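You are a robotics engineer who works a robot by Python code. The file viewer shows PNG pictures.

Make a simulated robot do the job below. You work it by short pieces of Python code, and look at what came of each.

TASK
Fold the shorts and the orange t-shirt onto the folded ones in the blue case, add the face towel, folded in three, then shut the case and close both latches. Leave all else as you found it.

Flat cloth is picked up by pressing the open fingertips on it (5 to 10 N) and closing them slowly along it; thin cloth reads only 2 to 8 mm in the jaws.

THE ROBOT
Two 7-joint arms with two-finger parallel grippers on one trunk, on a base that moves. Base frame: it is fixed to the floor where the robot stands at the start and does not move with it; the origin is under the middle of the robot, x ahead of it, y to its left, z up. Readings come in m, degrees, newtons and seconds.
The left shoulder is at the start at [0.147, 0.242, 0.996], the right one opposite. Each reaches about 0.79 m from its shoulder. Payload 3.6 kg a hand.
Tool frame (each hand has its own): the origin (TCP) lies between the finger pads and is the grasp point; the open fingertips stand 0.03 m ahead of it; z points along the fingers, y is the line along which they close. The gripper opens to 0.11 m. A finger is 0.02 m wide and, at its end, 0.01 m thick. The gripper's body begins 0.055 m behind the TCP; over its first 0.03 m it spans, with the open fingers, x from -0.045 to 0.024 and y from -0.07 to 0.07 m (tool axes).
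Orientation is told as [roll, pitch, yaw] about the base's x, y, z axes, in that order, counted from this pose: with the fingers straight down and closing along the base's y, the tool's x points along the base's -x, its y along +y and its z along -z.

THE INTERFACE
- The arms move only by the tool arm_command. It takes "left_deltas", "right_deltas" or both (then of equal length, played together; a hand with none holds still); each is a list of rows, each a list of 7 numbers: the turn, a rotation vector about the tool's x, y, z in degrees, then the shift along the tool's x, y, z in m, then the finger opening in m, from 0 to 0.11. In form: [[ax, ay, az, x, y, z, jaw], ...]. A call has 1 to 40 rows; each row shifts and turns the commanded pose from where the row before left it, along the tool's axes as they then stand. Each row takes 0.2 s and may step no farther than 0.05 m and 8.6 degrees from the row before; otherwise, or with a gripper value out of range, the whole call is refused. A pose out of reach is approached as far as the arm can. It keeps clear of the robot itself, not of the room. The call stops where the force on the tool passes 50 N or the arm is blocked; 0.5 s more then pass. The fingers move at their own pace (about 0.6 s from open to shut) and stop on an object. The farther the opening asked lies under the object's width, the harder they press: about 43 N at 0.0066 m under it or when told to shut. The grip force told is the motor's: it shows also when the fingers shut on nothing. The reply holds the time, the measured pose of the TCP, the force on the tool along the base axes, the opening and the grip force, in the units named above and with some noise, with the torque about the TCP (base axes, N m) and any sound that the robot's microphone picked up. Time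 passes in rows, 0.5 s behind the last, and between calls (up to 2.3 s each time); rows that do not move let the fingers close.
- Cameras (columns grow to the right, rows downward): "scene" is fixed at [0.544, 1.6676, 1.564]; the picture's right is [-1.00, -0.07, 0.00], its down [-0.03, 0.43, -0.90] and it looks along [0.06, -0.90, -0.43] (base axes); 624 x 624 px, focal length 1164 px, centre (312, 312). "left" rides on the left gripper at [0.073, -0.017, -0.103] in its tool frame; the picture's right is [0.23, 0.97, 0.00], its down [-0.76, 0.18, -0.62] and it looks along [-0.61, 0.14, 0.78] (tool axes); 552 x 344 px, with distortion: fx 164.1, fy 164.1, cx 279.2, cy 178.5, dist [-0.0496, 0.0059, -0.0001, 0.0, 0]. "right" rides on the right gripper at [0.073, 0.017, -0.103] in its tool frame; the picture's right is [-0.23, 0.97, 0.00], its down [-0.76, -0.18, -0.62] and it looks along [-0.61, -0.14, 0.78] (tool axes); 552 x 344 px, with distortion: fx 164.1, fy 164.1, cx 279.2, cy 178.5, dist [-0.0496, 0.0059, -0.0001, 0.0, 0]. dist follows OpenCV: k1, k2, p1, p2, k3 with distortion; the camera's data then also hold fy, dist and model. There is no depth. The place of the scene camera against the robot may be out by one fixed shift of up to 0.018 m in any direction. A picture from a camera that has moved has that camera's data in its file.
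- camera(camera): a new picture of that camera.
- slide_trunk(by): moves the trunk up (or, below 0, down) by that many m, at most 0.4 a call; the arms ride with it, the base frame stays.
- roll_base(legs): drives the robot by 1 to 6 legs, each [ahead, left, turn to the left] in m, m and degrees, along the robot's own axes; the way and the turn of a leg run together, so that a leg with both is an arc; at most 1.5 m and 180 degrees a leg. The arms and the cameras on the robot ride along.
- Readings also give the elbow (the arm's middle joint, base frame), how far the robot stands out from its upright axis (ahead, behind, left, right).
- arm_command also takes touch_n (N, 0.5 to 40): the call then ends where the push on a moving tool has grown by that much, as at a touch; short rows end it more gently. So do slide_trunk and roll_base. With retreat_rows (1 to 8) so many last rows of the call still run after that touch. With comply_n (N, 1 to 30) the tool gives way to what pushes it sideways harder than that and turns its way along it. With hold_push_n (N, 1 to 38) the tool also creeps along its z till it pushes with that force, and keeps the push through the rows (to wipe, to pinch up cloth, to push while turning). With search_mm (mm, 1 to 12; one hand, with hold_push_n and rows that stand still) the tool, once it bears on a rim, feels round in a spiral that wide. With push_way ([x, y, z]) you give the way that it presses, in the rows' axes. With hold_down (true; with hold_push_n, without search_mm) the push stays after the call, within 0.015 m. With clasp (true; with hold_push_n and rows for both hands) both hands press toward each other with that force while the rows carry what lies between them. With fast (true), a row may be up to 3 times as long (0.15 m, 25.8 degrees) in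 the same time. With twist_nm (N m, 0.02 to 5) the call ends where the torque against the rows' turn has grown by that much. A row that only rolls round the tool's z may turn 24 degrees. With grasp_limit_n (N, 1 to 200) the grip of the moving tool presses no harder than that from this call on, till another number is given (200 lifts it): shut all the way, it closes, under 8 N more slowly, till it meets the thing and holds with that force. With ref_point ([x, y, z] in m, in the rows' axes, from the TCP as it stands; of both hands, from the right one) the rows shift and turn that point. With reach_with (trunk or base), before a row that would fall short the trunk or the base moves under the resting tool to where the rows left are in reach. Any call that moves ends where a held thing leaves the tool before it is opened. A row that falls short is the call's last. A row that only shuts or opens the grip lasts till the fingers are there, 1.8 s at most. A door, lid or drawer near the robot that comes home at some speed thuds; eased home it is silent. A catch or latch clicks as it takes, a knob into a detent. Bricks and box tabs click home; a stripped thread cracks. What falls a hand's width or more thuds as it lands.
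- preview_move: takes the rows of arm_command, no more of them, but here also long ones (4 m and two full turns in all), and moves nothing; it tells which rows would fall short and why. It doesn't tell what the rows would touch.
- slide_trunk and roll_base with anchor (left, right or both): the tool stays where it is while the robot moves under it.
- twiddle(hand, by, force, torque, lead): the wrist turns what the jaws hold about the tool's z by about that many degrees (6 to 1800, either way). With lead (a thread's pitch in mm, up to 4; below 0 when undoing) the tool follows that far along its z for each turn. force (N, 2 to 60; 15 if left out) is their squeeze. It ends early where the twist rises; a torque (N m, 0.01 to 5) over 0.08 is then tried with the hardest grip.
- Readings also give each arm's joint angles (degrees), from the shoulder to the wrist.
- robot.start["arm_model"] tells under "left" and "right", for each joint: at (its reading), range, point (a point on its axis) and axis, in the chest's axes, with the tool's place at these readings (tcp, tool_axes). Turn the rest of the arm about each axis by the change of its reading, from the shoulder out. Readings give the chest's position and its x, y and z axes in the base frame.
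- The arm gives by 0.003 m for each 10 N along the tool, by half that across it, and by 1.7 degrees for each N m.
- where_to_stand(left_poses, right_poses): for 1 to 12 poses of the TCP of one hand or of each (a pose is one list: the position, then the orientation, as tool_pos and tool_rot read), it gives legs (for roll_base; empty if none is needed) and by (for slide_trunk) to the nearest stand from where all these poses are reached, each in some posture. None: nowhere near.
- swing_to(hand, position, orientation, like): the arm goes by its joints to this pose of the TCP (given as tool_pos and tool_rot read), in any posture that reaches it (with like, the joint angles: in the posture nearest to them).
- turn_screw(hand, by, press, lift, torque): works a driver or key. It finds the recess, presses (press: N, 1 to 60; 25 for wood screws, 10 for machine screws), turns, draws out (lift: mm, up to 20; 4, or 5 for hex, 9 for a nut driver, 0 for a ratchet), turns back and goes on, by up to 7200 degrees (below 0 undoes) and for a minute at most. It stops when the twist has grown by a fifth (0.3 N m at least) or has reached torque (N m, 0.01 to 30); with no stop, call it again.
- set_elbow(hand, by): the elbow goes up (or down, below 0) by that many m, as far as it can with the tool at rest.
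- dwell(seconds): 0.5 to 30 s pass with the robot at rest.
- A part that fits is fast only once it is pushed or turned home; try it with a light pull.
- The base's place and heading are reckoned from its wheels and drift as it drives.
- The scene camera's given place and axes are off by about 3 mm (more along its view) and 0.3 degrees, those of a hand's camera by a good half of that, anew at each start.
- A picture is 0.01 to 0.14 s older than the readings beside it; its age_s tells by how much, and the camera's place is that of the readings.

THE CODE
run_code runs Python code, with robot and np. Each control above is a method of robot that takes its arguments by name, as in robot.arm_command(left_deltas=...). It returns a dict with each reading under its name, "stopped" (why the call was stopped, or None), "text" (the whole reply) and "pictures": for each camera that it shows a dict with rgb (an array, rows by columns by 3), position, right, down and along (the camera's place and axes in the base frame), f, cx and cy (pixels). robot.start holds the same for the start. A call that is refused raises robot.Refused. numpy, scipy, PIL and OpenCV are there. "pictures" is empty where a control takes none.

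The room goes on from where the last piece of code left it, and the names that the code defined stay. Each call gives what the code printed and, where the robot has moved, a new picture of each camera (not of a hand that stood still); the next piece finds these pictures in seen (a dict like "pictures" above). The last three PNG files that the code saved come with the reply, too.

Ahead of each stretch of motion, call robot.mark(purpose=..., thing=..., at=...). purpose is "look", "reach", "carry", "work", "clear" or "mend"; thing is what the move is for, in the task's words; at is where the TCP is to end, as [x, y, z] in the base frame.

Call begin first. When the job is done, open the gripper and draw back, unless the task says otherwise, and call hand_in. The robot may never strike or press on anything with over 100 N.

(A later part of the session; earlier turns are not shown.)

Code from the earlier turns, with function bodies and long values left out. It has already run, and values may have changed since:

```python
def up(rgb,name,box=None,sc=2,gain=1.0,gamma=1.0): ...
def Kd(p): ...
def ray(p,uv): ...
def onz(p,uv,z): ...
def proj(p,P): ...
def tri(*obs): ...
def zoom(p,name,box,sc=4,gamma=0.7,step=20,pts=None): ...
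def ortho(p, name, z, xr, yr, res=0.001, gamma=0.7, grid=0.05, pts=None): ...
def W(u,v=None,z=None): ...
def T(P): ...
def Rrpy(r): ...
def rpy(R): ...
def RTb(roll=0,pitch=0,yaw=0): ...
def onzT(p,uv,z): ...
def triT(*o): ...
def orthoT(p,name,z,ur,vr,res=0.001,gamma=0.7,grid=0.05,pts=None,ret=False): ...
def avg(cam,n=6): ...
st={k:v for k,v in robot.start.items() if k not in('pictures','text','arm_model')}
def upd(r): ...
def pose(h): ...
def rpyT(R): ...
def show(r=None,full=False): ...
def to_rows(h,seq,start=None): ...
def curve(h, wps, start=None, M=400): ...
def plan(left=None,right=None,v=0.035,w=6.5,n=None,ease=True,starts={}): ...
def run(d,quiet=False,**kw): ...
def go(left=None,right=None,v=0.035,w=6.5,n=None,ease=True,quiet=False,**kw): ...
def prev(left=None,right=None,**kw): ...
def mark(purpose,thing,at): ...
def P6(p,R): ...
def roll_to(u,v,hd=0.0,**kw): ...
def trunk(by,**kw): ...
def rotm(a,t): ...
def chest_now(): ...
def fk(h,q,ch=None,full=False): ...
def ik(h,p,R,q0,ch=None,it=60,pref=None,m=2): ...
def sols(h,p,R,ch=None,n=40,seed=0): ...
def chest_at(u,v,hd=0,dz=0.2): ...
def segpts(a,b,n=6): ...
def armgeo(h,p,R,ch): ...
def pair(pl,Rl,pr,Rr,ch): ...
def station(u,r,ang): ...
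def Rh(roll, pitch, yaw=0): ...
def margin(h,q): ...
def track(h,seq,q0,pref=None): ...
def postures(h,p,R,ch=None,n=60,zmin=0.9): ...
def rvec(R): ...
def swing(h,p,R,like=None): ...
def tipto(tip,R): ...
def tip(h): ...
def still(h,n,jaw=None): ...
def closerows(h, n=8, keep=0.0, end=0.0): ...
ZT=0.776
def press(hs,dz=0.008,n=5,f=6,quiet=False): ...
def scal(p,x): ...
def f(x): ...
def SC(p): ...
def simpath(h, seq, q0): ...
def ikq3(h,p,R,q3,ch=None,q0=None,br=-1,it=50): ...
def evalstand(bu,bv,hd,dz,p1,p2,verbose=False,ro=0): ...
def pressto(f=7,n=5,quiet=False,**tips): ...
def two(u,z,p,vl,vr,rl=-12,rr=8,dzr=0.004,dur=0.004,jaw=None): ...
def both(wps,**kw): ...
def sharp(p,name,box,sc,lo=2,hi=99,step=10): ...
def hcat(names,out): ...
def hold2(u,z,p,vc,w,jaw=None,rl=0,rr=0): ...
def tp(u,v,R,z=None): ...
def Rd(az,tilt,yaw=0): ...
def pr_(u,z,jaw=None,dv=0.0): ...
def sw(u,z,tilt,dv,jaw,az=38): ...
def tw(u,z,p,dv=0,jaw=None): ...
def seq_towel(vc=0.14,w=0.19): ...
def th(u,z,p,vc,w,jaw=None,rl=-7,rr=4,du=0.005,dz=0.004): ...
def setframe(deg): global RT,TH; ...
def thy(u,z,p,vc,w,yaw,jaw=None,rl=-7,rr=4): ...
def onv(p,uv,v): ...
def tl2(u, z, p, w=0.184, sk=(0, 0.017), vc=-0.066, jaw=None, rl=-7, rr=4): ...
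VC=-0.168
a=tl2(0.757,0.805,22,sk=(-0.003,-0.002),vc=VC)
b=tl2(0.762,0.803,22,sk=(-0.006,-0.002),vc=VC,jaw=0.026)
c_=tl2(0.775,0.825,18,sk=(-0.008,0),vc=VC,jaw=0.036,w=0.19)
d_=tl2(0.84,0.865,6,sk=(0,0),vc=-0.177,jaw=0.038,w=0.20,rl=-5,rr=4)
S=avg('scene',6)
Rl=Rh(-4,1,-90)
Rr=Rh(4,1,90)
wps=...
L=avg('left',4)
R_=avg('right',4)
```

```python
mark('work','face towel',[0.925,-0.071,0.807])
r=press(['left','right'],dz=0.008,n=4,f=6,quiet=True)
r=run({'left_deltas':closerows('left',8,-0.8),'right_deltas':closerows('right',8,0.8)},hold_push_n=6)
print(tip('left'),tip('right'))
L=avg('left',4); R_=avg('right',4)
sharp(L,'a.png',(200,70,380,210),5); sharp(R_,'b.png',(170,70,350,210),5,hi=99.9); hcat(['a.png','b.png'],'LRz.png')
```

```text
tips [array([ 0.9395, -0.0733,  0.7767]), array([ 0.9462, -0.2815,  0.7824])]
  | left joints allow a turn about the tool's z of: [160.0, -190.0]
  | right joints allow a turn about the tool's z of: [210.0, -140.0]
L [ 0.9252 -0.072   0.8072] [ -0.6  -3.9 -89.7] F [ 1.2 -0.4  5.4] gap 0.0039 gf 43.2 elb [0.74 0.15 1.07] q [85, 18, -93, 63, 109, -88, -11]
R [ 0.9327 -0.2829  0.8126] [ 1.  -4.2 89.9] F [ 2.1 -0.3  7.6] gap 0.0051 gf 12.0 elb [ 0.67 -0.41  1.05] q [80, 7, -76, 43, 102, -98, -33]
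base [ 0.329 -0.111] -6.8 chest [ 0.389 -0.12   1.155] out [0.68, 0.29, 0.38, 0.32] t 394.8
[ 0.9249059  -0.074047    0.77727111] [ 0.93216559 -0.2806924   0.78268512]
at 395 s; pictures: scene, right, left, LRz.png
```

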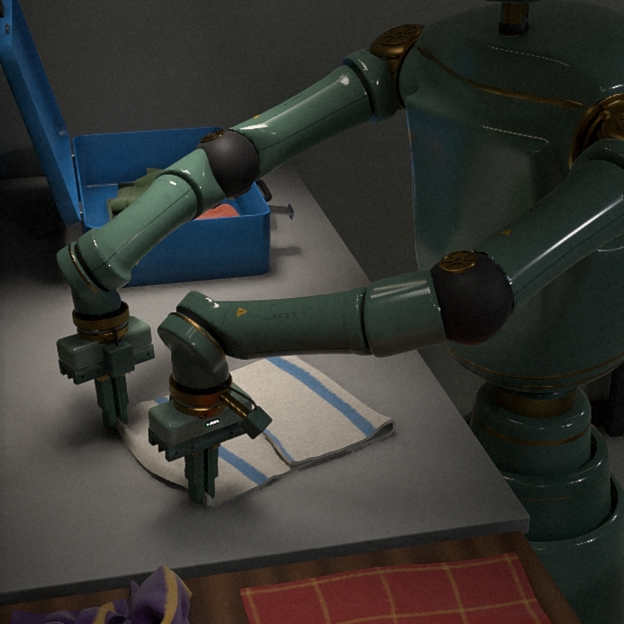

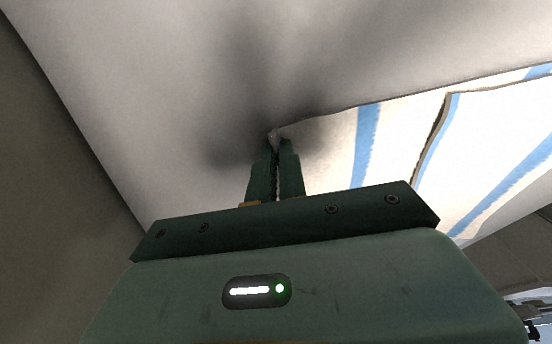

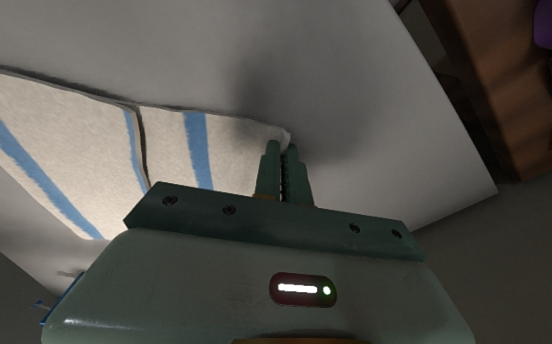

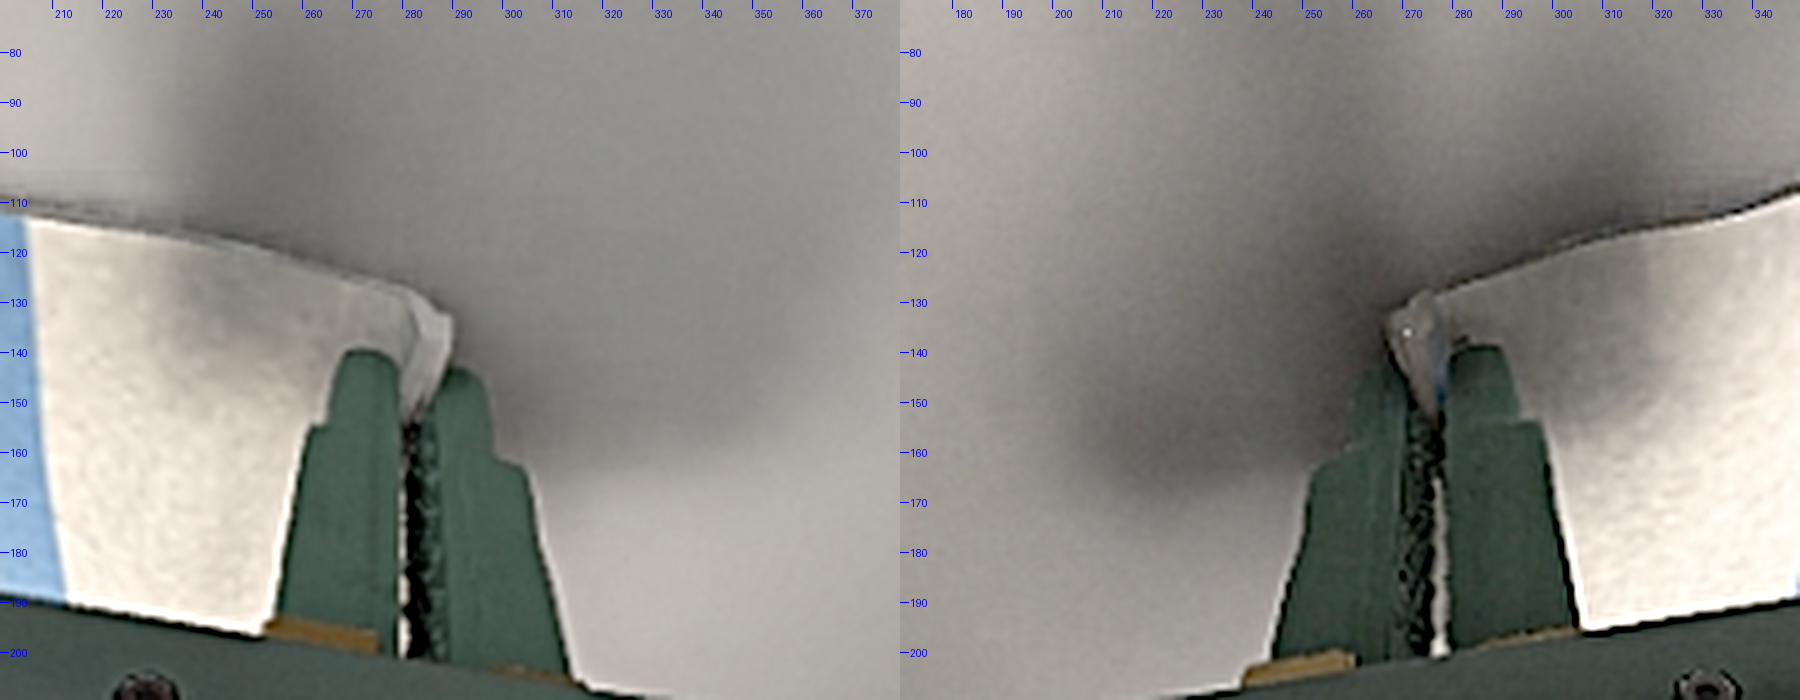

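```python
def ta(u,z,p,du=0.007,jaw=None,dv=0.0):
    Rl=Rh(-4,p,-90);Rr=Rh(4,p,90)
    return (tipto([u,-0.075+dv,z],Rl),Rl,jaw),(tipto([u+du,-0.280+dv,z+0.005],Rr),Rr,jaw)
mark('work','face towel',[0.68,-0.075,0.835])
r=both([ta(0.915,0.815,0),ta(0.875,0.865,-5),ta(0.81,0.89,-12,0.005),ta(0.745,0.868,-18,0.001,dv=-0.002),ta(0.707,0.83,-22,-0.003,dv=-0.003),ta(0.691,0.810,-24,-0.005,dv=-0.003)],v=0.024)
L=avg('left',4); R_=avg('right',4); S=avg('scene',6)
sharp(S,'Sz.png',(160,280,460,520),4)
orthoT(L,'a.png',ZT+0.010,(0.58,0.9),(-0.37,0.01),0.0006,0.6); orthoT(R_,'b.png',ZT+0.014,(0.58,0.9),(-0.37,0.01),0.0006,0.9);orthoT(SC(S),'c.png',ZT+0.010,(0.58,0.9),(-0.37,0.01),0.0006,0.6); hcat(['a.png','b.png','c.png'],'O2.png')
```

```text
17 rows: every row is in reach
  | left joints allow a turn about the tool's z of: [260.0, -110.0]
  | right joints allow a turn about the tool's z of: [190.0, -230.0]
L [ 0.6782 -0.0754  0.8365] [ 23.3  -3.9 -90.3] F [-0.3  0.7  0.1] gap 0.0039 gf 43.1 elb [0.74 0.18 1.08] q [90, 23, -114, 135, 75, -107, 71]
R [ 0.6733 -0.2851  0.8401] [-23.9  -3.7  89.9] F [-0.2  0.1  0.8] gap 0.0048 gf 11.1 elb [ 0.56 -0.58  1.02] q [68, 44, -91, 139, 66, -106, 32]
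base [ 0.329 -0.111] -6.7 chest [ 0.389 -0.12   1.155] out [0.45, 0.29, 0.41, 0.5] t 398.8
at 399 s; pictures: scene, right, left, Sz.png, O2.png
```

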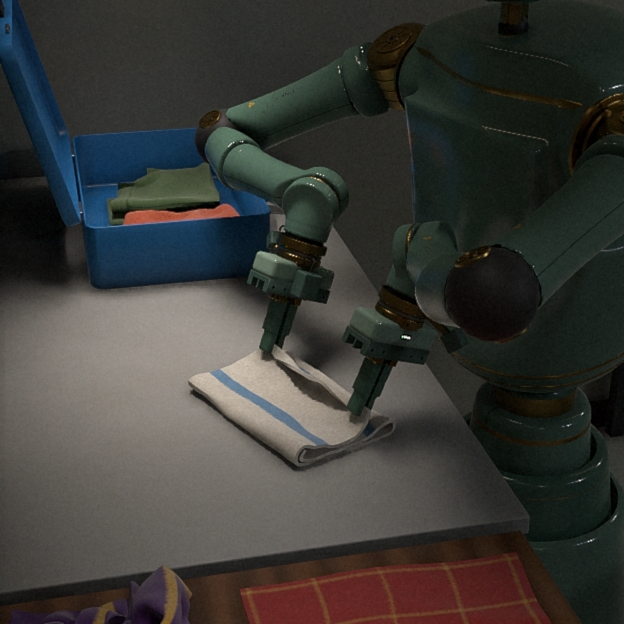

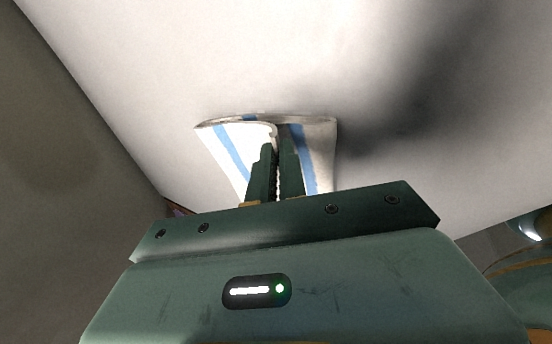

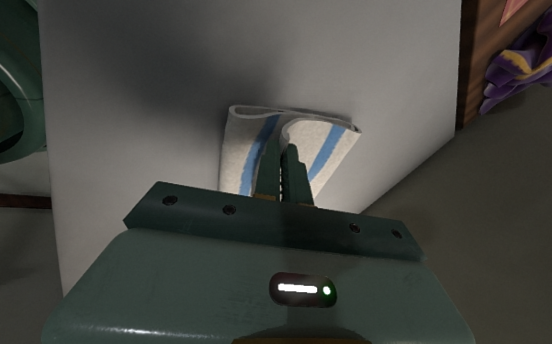

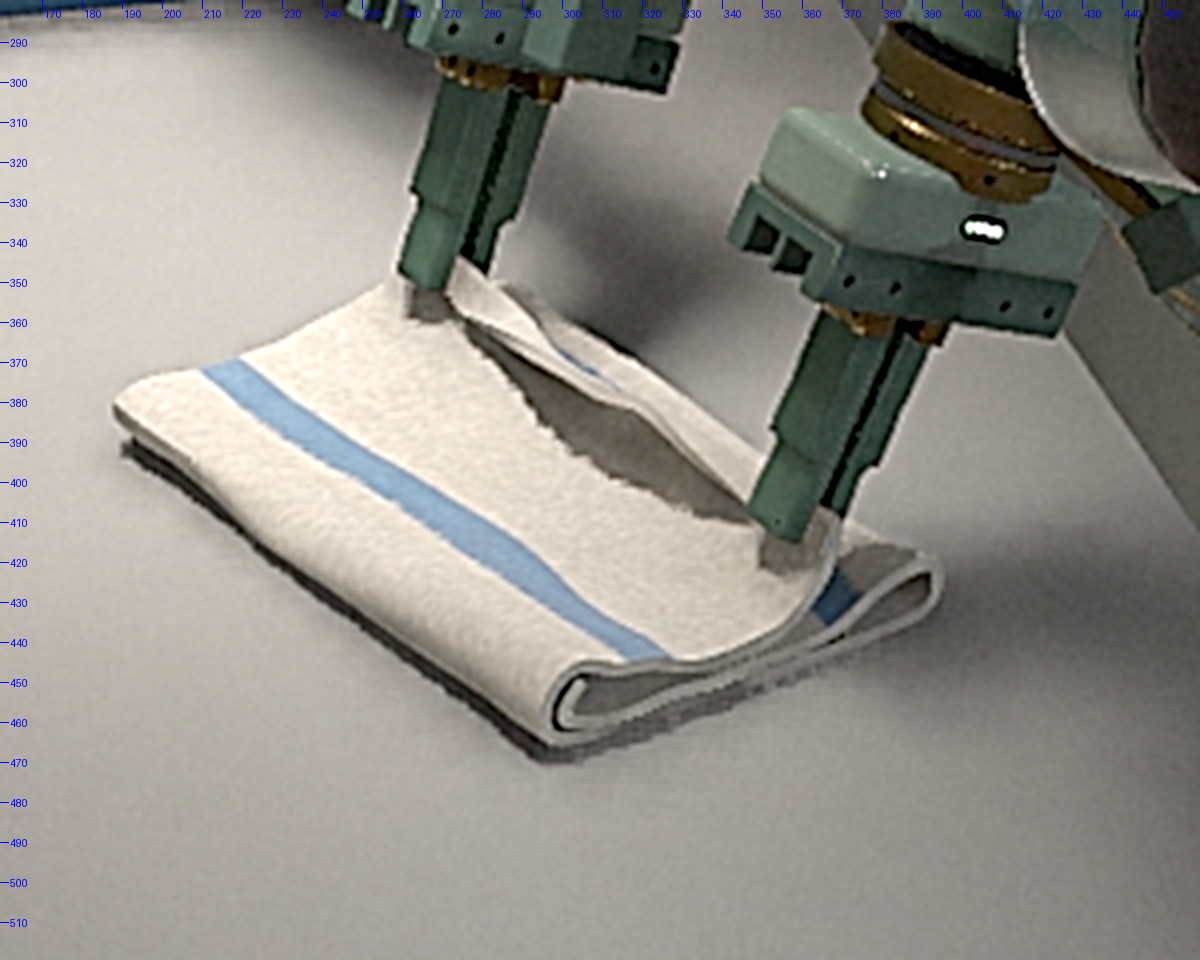

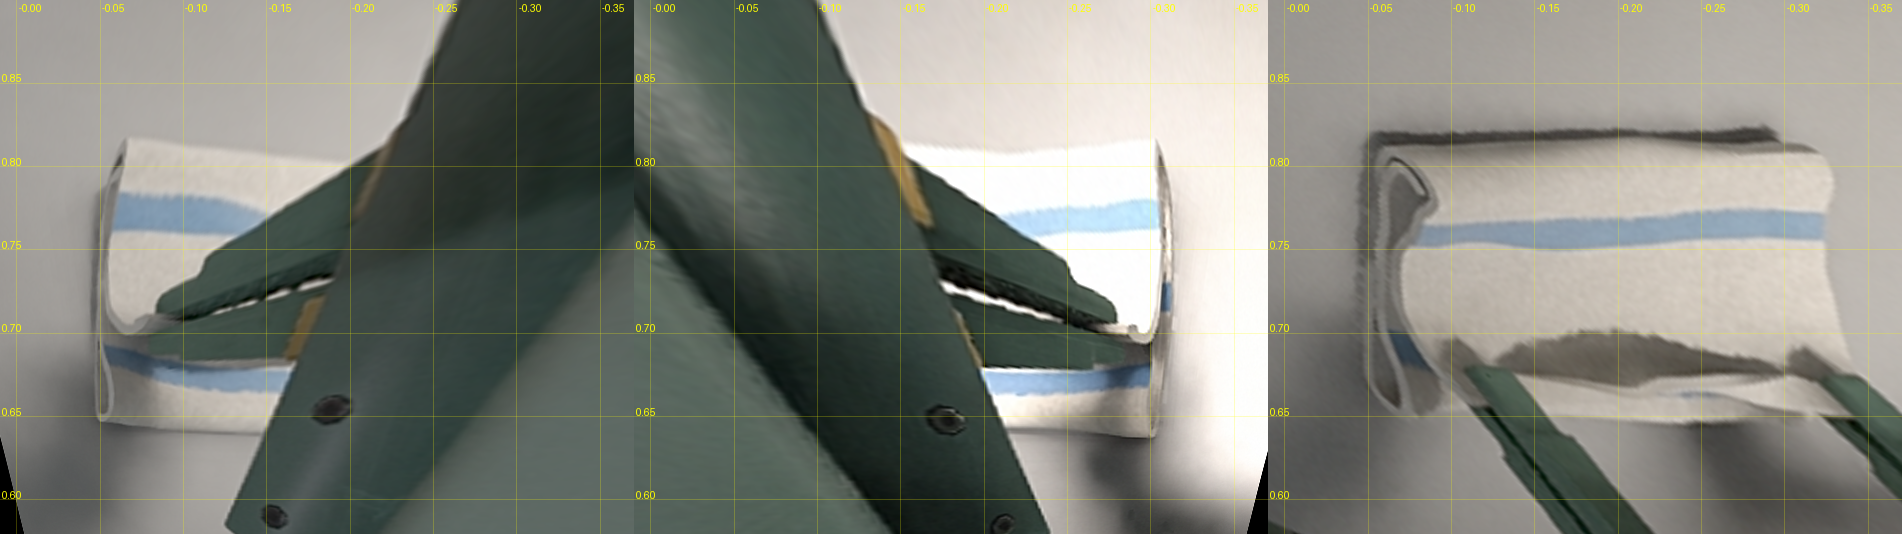

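```python
mark('clear','face towel',[0.77,-0.078,0.88])
r=both([ta(0.678,0.805,-20,-0.005,0.026,dv=-0.003),ta(0.662,0.808,-13,-0.003,0.032,dv=-0.003),ta(0.662,0.835,-8,0.0,0.04,dv=-0.003),ta(0.72,0.865,-4,0.006,0.05,dv=-0.003),ta(0.77,0.86,0,0.006,0.055,dv=-0.003)],v=0.02)
L=avg('left',4); R_=avg('right',4); S=avg('scene',6)
sharp(S,'Sz.png',(160,280,460,520),4)
orthoT(L,'a.png',ZT+0.012,(0.58,0.9),(-0.37,0.01),0.0006,0.6); orthoT(R_,'b.png',ZT+0.016,(0.58,0.9),(-0.37,0.01),0.0006,0.9);orthoT(SC(S),'c.png',ZT+0.012,(0.58,0.9),(-0.37,0.01),0.0006,0.6); hcat(['a.png','b.png','c.png'],'O2.png')
sharp(L,'a.png',(170,40,370,210),4.5); sharp(R_,'b.png',(190,40,390,210),4.5,hi=99.9); hcat(['a.png','b.png'],'LRz.png')
```

```text
12 rows: every row is in reach
  | left joints allow a turn about the tool's z of: [210.0, -170.0]
  | right joints allow a turn about the tool's z of: [190.0, -200.0]
L [ 0.7699 -0.075   0.8902] [  0.2  -4.  -89.8] F [-0.1  0.1 -0.1] gap 0.0538 gf 0.0 elb [0.73 0.22 1.13] q [96, 32, -98, 112, 110, -93, 26]
R [ 0.7757 -0.2846  0.8942] [ 0. -4. 90.] F [ 0.4 -0.1  0.1] gap 0.0538 gf 0.1 elb [ 0.62 -0.54  1.08] q [84, 34, -83, 106, 113, -107, 8]
base [ 0.329 -0.111] -6.8 chest [ 0.39  -0.119  1.155] out [0.53, 0.29, 0.44, 0.45] t 401.5
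at 402 s; pictures: scene, right, left, Sz.png, O2.png, LRz.png
```

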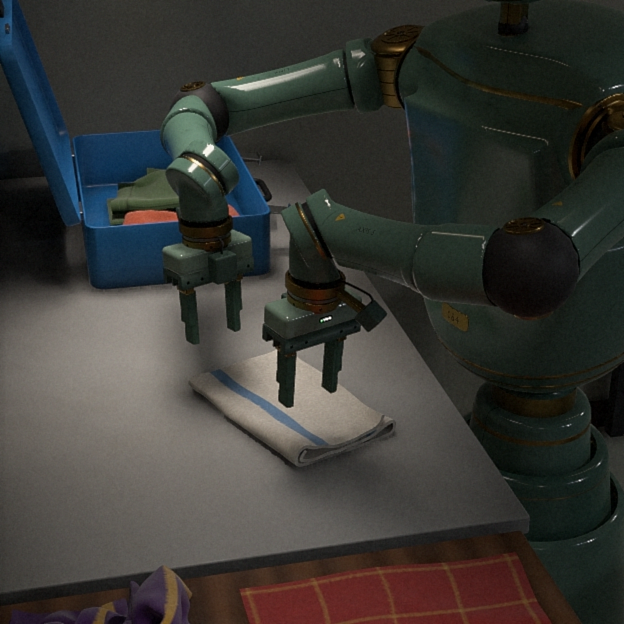

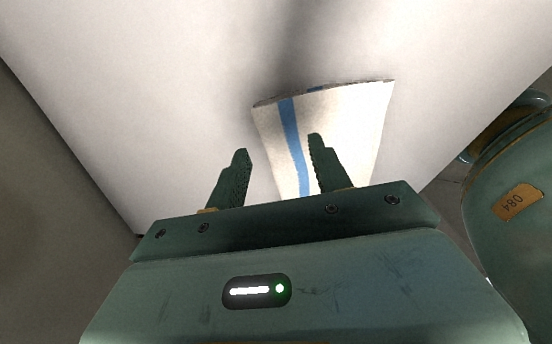

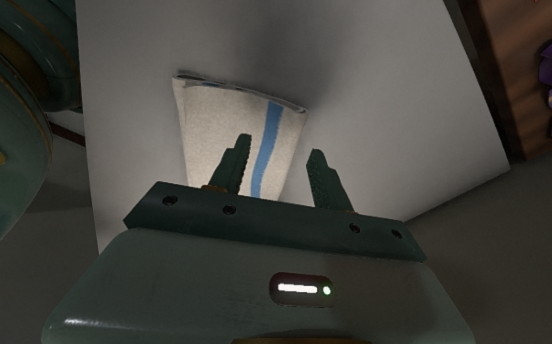

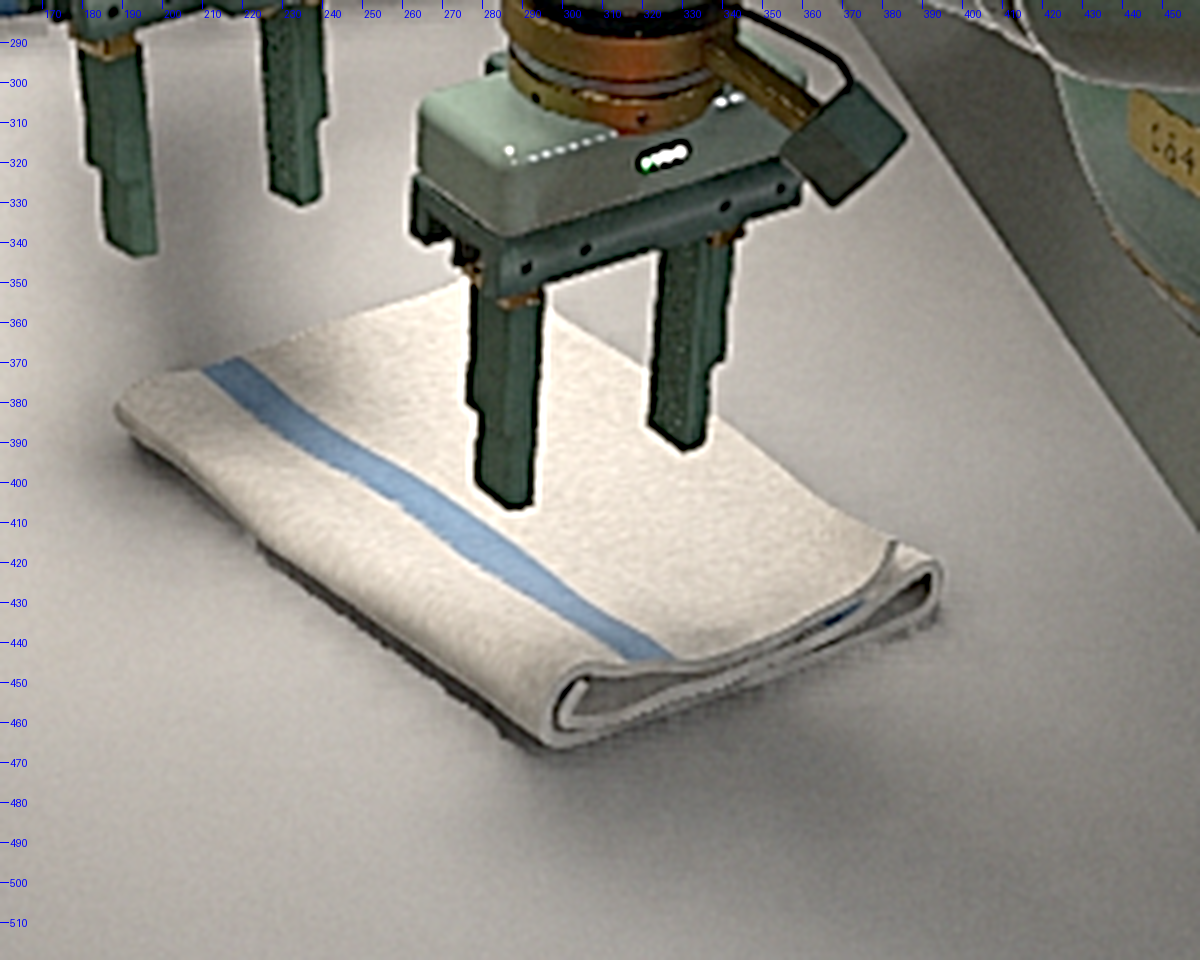

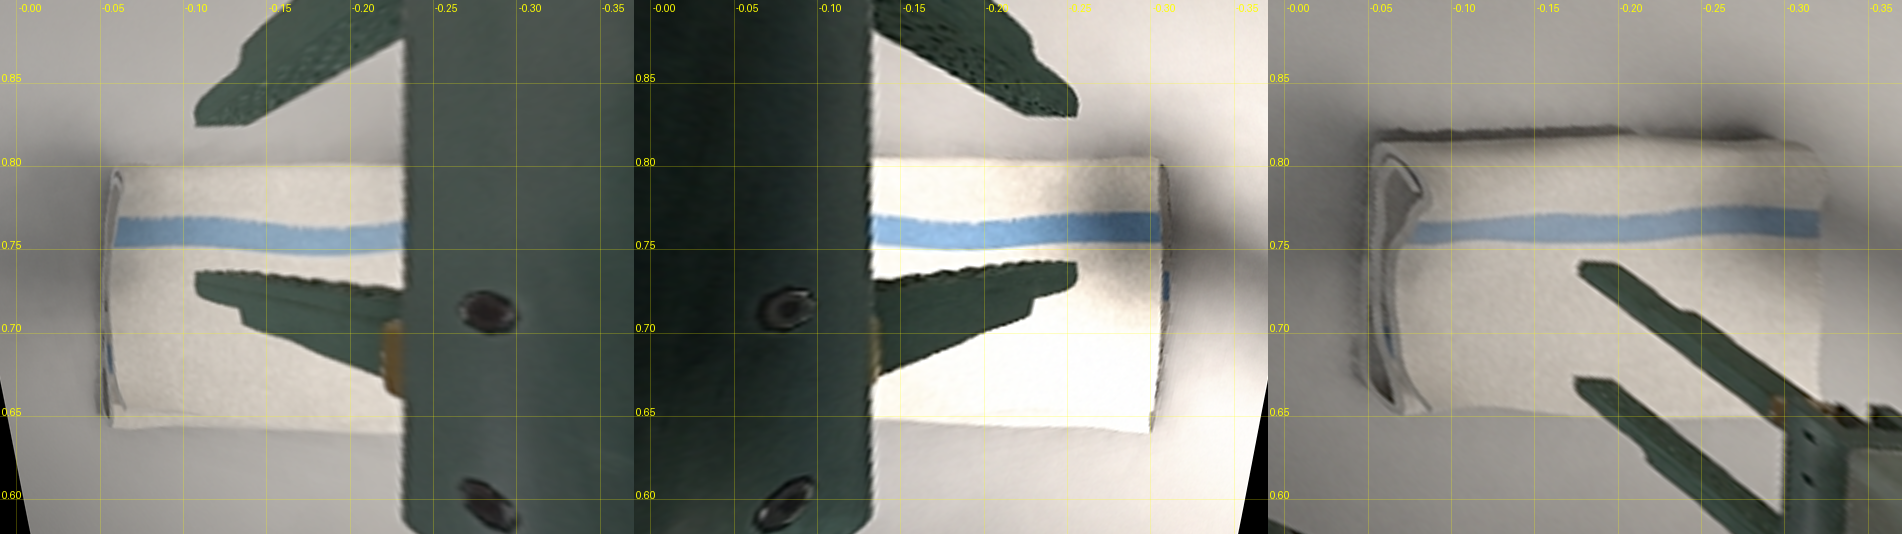

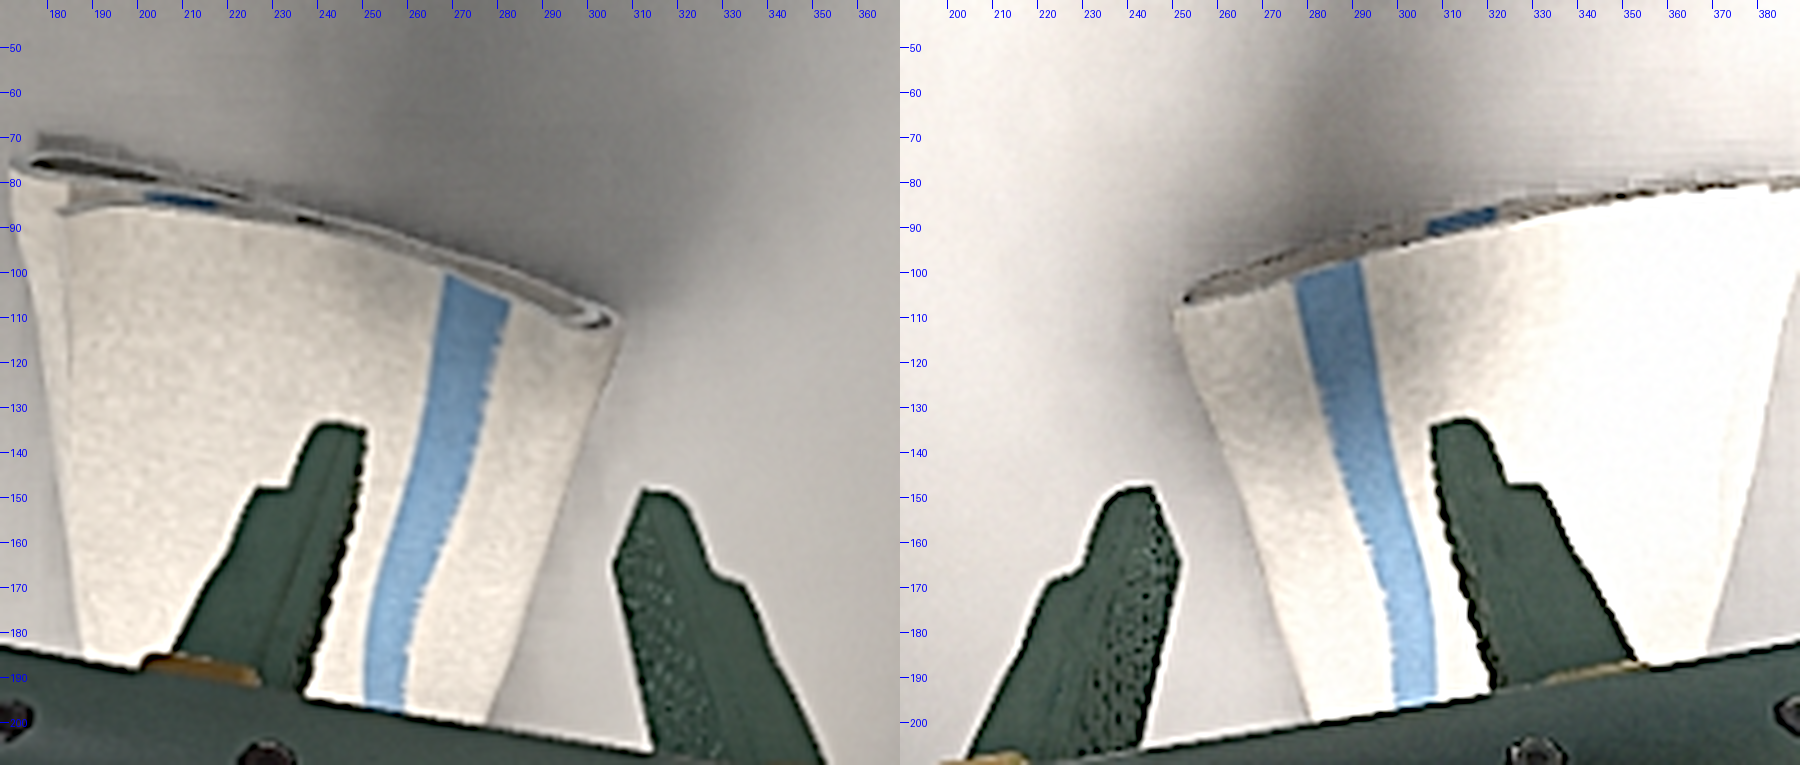

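```python
Rl=Rh(-4,-4,-90);Rr=Rh(4,-4,90)
vl,vr=-0.082,-0.273
wps=[((tipto([0.69,vl,0.848],Rl),Rl,0.053),(tipto([0.69,vr,0.852],Rr),Rr,0.053)),((tipto([0.662,vl,0.822],Rl),Rl,0.053),(tipto([0.660,vr,0.826],Rr),Rr,0.053)),((tipto([0.660,vl,0.80],Rl),Rl,0.053),(tipto([0.658,vr,0.804],Rr),Rr,0.053))]
mark('reach','face towel',[0.66,-0.08,0.82])
r=both(wps,v=0.028)
L=avg('left',4); R_=avg('right',4)
sharp(L,'a.png',(200,70,380,210),5); sharp(R_,'b.png',(170,70,350,210),5,hi=99.9); hcat(['a.png','b.png'],'LRz.png')
```

```text
8 rows: every row is in reach
  | left joints allow a turn about the tool's z of: [220.0, -120.0]
  | right joints allow a turn about the tool's z of: [140.0, -200.0]
L [ 0.6582 -0.08    0.8292] [  3.9  -4.1 -89.9] F [-0.1  0.3 -0.1] gap 0.0538 gf 0.0 elb [0.73 0.2  1.08] q [89, 27, -108, 130, 89, -92, 52]
R [ 0.6556 -0.2752  0.8336] [-3.7 -4.2 90. ] F [ 0.  -0.3  0.6] gap 0.0538 gf 0.0 elb [ 0.58 -0.57  1.04] q [74, 41, -90, 131, 92, -103, 26]
base [ 0.329 -0.111] -6.8 chest [ 0.39  -0.12   1.154] out [0.44, 0.29, 0.43, 0.48] t 403.6
at 404 s; pictures: scene, right, left, LRz.png
```

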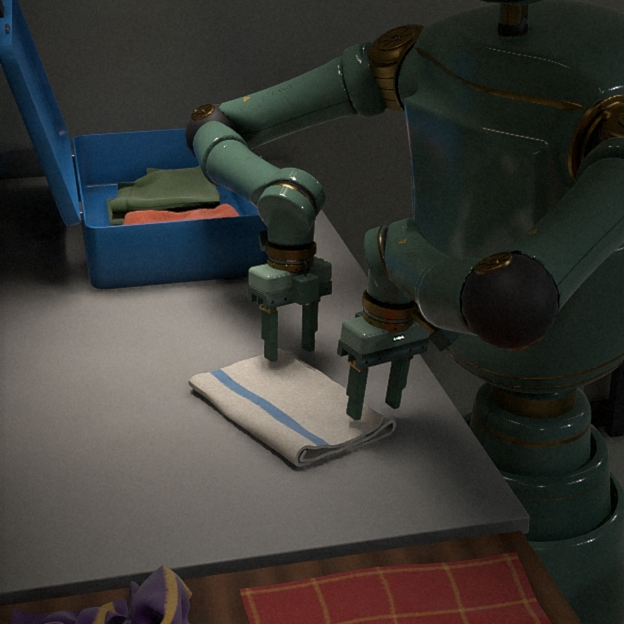

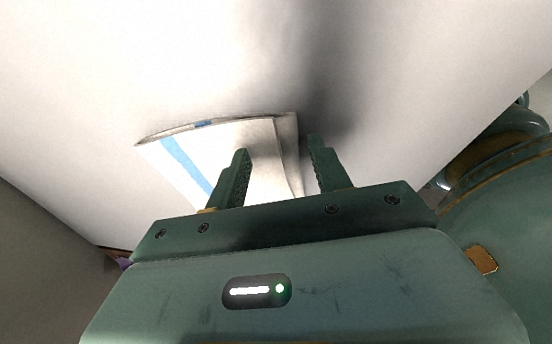

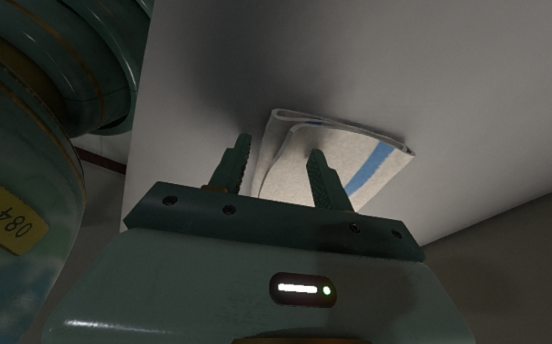

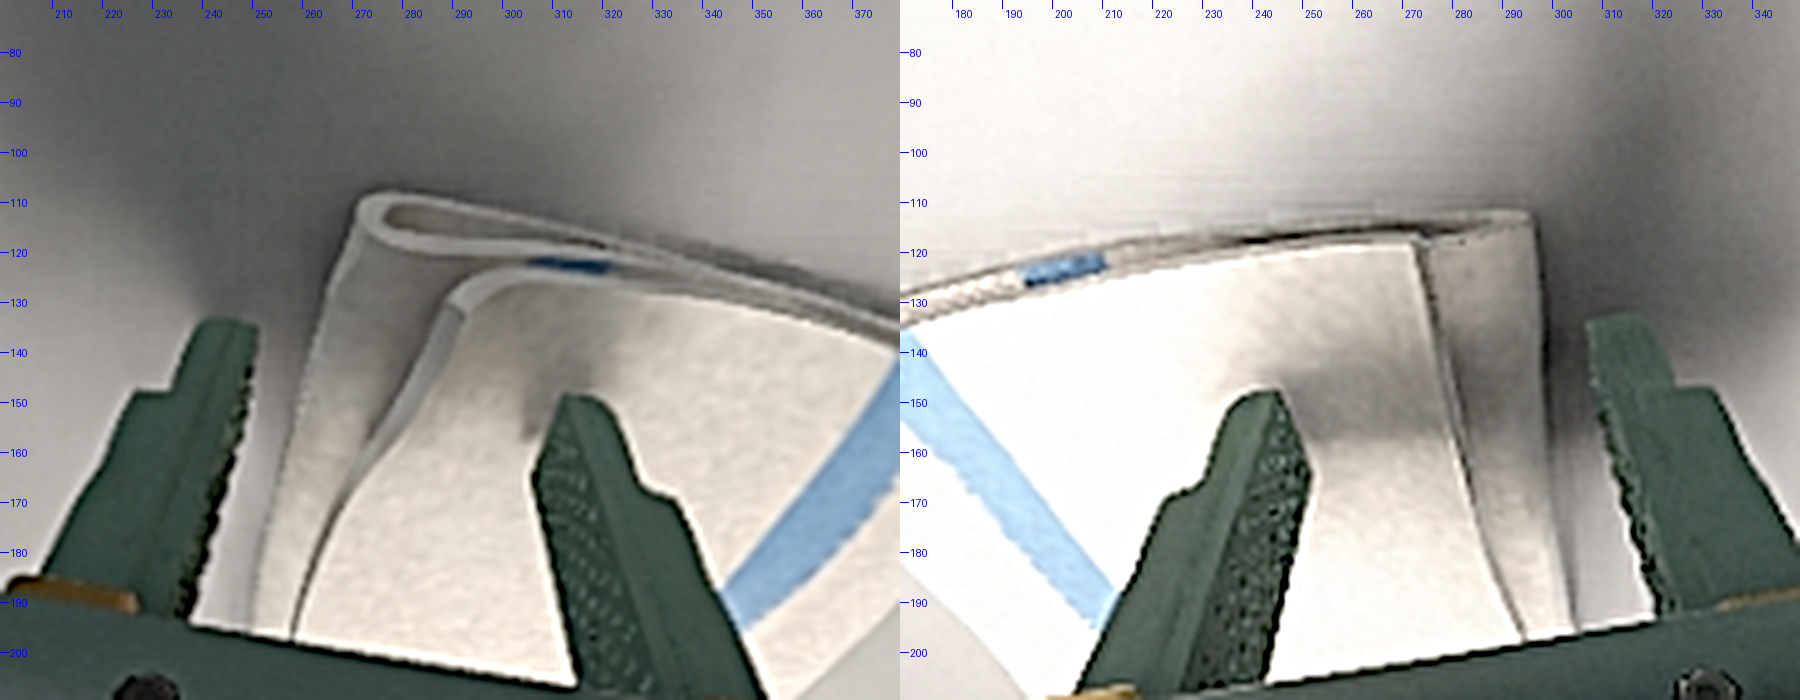

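```python
mark('work','face towel',[0.68,-0.08,0.812])
r=press(['left','right'],dz=0.014,n=5,f=6,quiet=True)
r=run({'left_deltas':closerows('left',9,0.8),'right_deltas':closerows('right',9,-0.8)},hold_push_n=6)
print(tip('left'),tip('right'))
L=avg('left',4); R_=avg('right',4); S=avg('scene',6)
sharp(S,'Sz.png',(160,280,460,520),4)
sharp(L,'a.png',(200,70,380,210),5); sharp(R_,'b.png',(170,70,350,210),5,hi=99.9); hcat(['a.png','b.png'],'LRz.png')
```

```text
tips [array([ 0.6613, -0.0837,  0.783 ]), array([ 0.6594, -0.272 ,  0.7873])]
  | left joints allow a turn about the tool's z of: [220.0, -120.0]
  | right joints allow a turn about the tool's z of: [150.0, -190.0]
L [ 0.6793 -0.082   0.815 ] [  3.9  -4.2 -90.1] F [-1.7 -2.1  5.4] gap 0.0083 gf 42.7 elb [0.73 0.2  1.08] q [87, 28, -108, 125, 88, -90, 46]
R [ 0.6779 -0.2732  0.8202] [-4.  -4.4 90. ] F [-1.4  2.2  6.3] gap 0.008 gf 42.1 elb [ 0.59 -0.57  1.03] q [72, 40, -89, 126, 91, -101, 20]
base [ 0.329 -0.111] -6.7 chest [ 0.389 -0.12   1.154] out [0.43, 0.29, 0.43, 0.48] t 407.7
[ 0.6813069  -0.08420383  0.78514985] [ 0.67998204 -0.27089212  0.79036128]
at 408 s; pictures: scene, right, left, Sz.png, LRz.png
```

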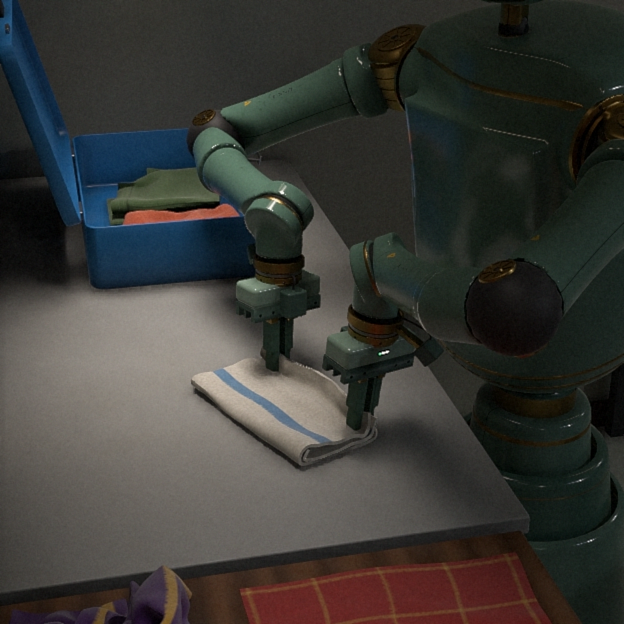

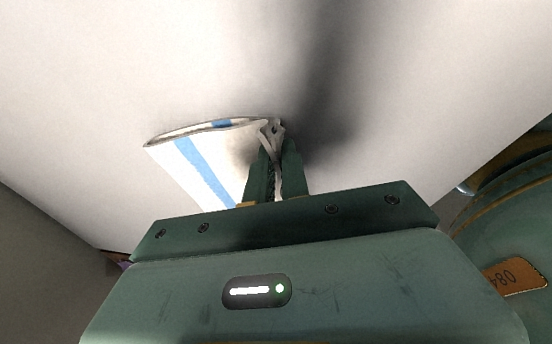

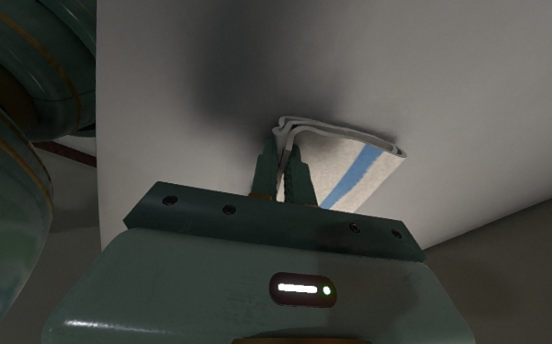

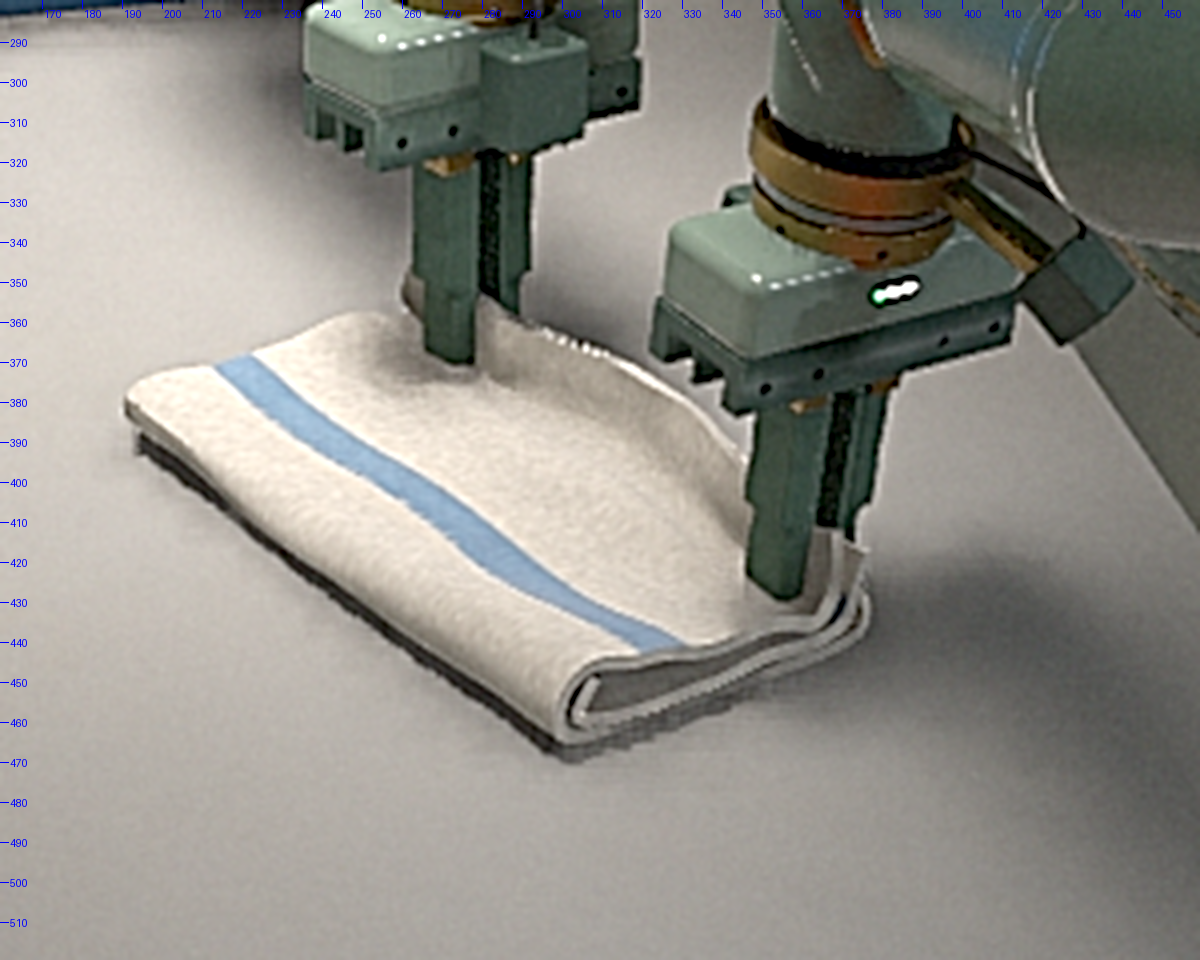

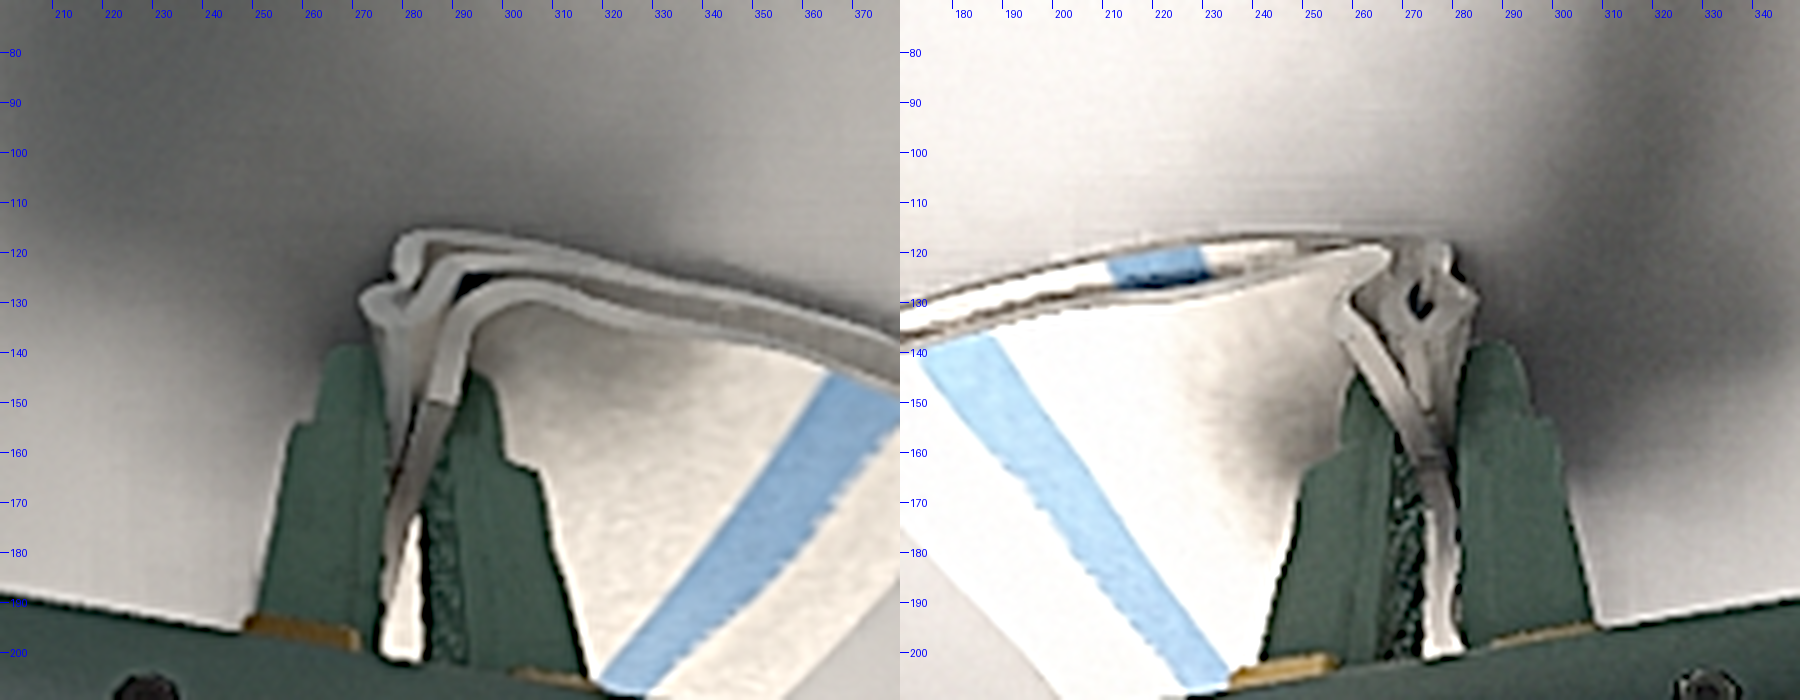

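```python
def tc(u,z,p,vc,jaw=None,du=0.0,w=0.186):
    Rl=Rh(-4,p,-90);Rr=Rh(4,p,90)
    return (tipto([u-du/2,vc+w/2,z],Rl),Rl,jaw),(tipto([u+du/2,vc-w/2,z+0.005],Rr),Rr,jaw)
mark('carry','face towel',[0.83,-0.12,1.10])
r=both([tc(0.695,0.82,-4,-0.1775),tc(0.745,0.875,-7,-0.178,du=0.003),tc(0.80,0.925,-12,-0.183,du=0.007),tc(0.825,0.935,-15,-0.195,du=0.008)],v=0.028)
S=avg('scene',4); sharp(S,'Sz.png',(100,240,400,500),4)
q={h:st[h+'_joint angles'] for h in('left','right')}
setframe(0)
for (bu,bv,hd,vcn) in [(0.335,-0.345,-6.8,-0.48),(0.335,-0.31,-6.8,-0.48),(0.335,-0.31,-12,-0.48),(0.31,-0.31,-6.8,-0.48),(0.335,-0.28,-12,-0.48)]:
    ch=chest_at(bu,bv,hd,0.295); print('stand',bu,bv,hd)
    for k,h in enumerate(('left','right')):
        seq=[tc(0.83,1.08,-15,bv-0.085)[k][:2]+(ch,)]+[tc(u,z,p,vcn)[k][:2]+(ch,) for u,z,p in [(0.88,1.05,-22),(0.895,0.965,-25),(0.86,0.94,-25),(0.815,0.895,-22),(0.785,0.858,-15),(0.77,0.86,-10),(0.77,0.98,-10)]]
        o=simpath(h,seq,q[h])
        print('  ',h,'err',round(max(x[1] for x in o),4),'marg',[round(margin(h,x[0])) for x in o],'elb v',[round(x[2][1],2) for x in o])
```

```text
10 rows: every row is in reach
  | left joints allow a turn about the tool's z of: [210.0, -160.0]
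  | right joints allow a turn about the tool's z of: [170.0, -190.0]
L [ 0.8148 -0.0999  0.962 ] [ 14.6  -3.9 -89.8] F [-0.1 -1.9 -0.8] gap 0.008 gf 42.4 elb [0.74 0.2  1.18] q [106, 27, -98, 111, 107, -96, 32]
R [ 0.8222 -0.2901  0.9662] [-14.5  -4.1  90.1] F [-0.3  2.1  0.4] gap 0.0076 gf 40.6 elb [ 0.63 -0.55  1.11] q [91, 35, -79, 108, 107, -107, 9]
base [ 0.329 -0.111] -6.7 chest [ 0.39  -0.12   1.153] out [0.56, 0.29, 0.42, 0.46] t 410.2
stand 0.335 -0.345 -6.8
   left err 0.0002 marg [46, 36, 34, 35, 35, 34, 34, 38] elb v [np.float64(-0.04), np.float64(-0.1), np.float64(-0.11), np.float64(-0.11), np.float64(-0.11), np.float64(-0.11), np.float64(-0.11), np.float64(-0.09)]
   right err 0.0002 marg [47, 54, 55, 52, 47, 50, 50, 38] elb v [np.float64(-0.76), np.float64(-0.77), np.float64(-0.76), np.float64(-0.78), np.float64(-0.79), np.float64(-0.78), np.float64(-0.78), np.float64(-0.81)]
stand 0.335 -0.31 -6.8
   left err 0.0003 marg [46, 30, 27, 29, 28, 28, 28, 32] elb v [np.float64(-0.01), np.float64(-0.1), np.float64(-0.11), np.float64(-0.11), np.float64(-0.11), np.float64(-0.11), np.float64(-0.11), np.float64(-0.09)]
   right err 0.0002 marg [47, 54, 59, 52, 48, 50, 50, 39] elb v [np.float64(-0.73), np.float64(-0.76), np.float64(-0.74), np.float64(-0.76), np.float64(-0.77), np.float64(-0.77), np.float64(-0.77), np.float64(-0.79)]
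stand 0.335 -0.31 -12
   left err 0.0002 marg [40, 37, 35, 35, 35, 34, 34, 38] elb v [np.float64(-0.01), np.float64(-0.1), np.float64(-0.11), np.float64(-0.1), np.float64(-0.11), np.float64(-0.11), np.float64(-0.11), np.float64(-0.09)]
   right err 0.0002 marg [47, 53, 51, 55, 53, 56, 56, 44] elb v [np.float64(-0.71), np.float64(-0.74), np.float64(-0.73), np.float64(-0.74), np.float64(-0.76), np.float64(-0.75), np.float64(-0.75), np.float64(-0.78)]
stand 0.31 -0.31 -6.8
   left err 0.0 marg [46, 28, 25, 27, 27, 27, 27, 31] elb v [np.float64(-0.02), np.float64(-0.11), np.float64(-0.13), np.float64(-0.12), np.float64(-0.11), np.float64(-0.12), np.float64(-0.11), np.float64(-0.09)]
   right err 0.0003 marg [52, 58, 55, 60, 54, 57, 57, 45] elb v [np.float64(-0.71), np.float64(-0.74), np.float64(-0.73), np.float64(-0.74), np.float64(-0.76), np.float64(-0.75), np.float64(-0.75), np.float64(-0.78)]
stand 0.335 -0.28 -12
   left err 0.0002 marg [40, 32, 29, 30, 29, 28, 29, 33] elb v [np.float64(0.02), np.float64(-0.1), np.float64(-0.11), np.float64(-0.1), np.float64(-0.11), np.float64(-0.11), np.float64(-0.11), np.float64(-0.09)]
   right err 0.0002 marg [47, 56, 53, 58, 54, 57, 57, 45] elb v [np.float64(-0.68), np.float64(-0.72), np.float64(-0.71), np.float64(-0.73), np.float64(-0.74), np.float64(-0.73), np.float64(-0.73), np.float64(-0.76)]
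at 412 s; pictures: scene, right, left, Sz.png
```

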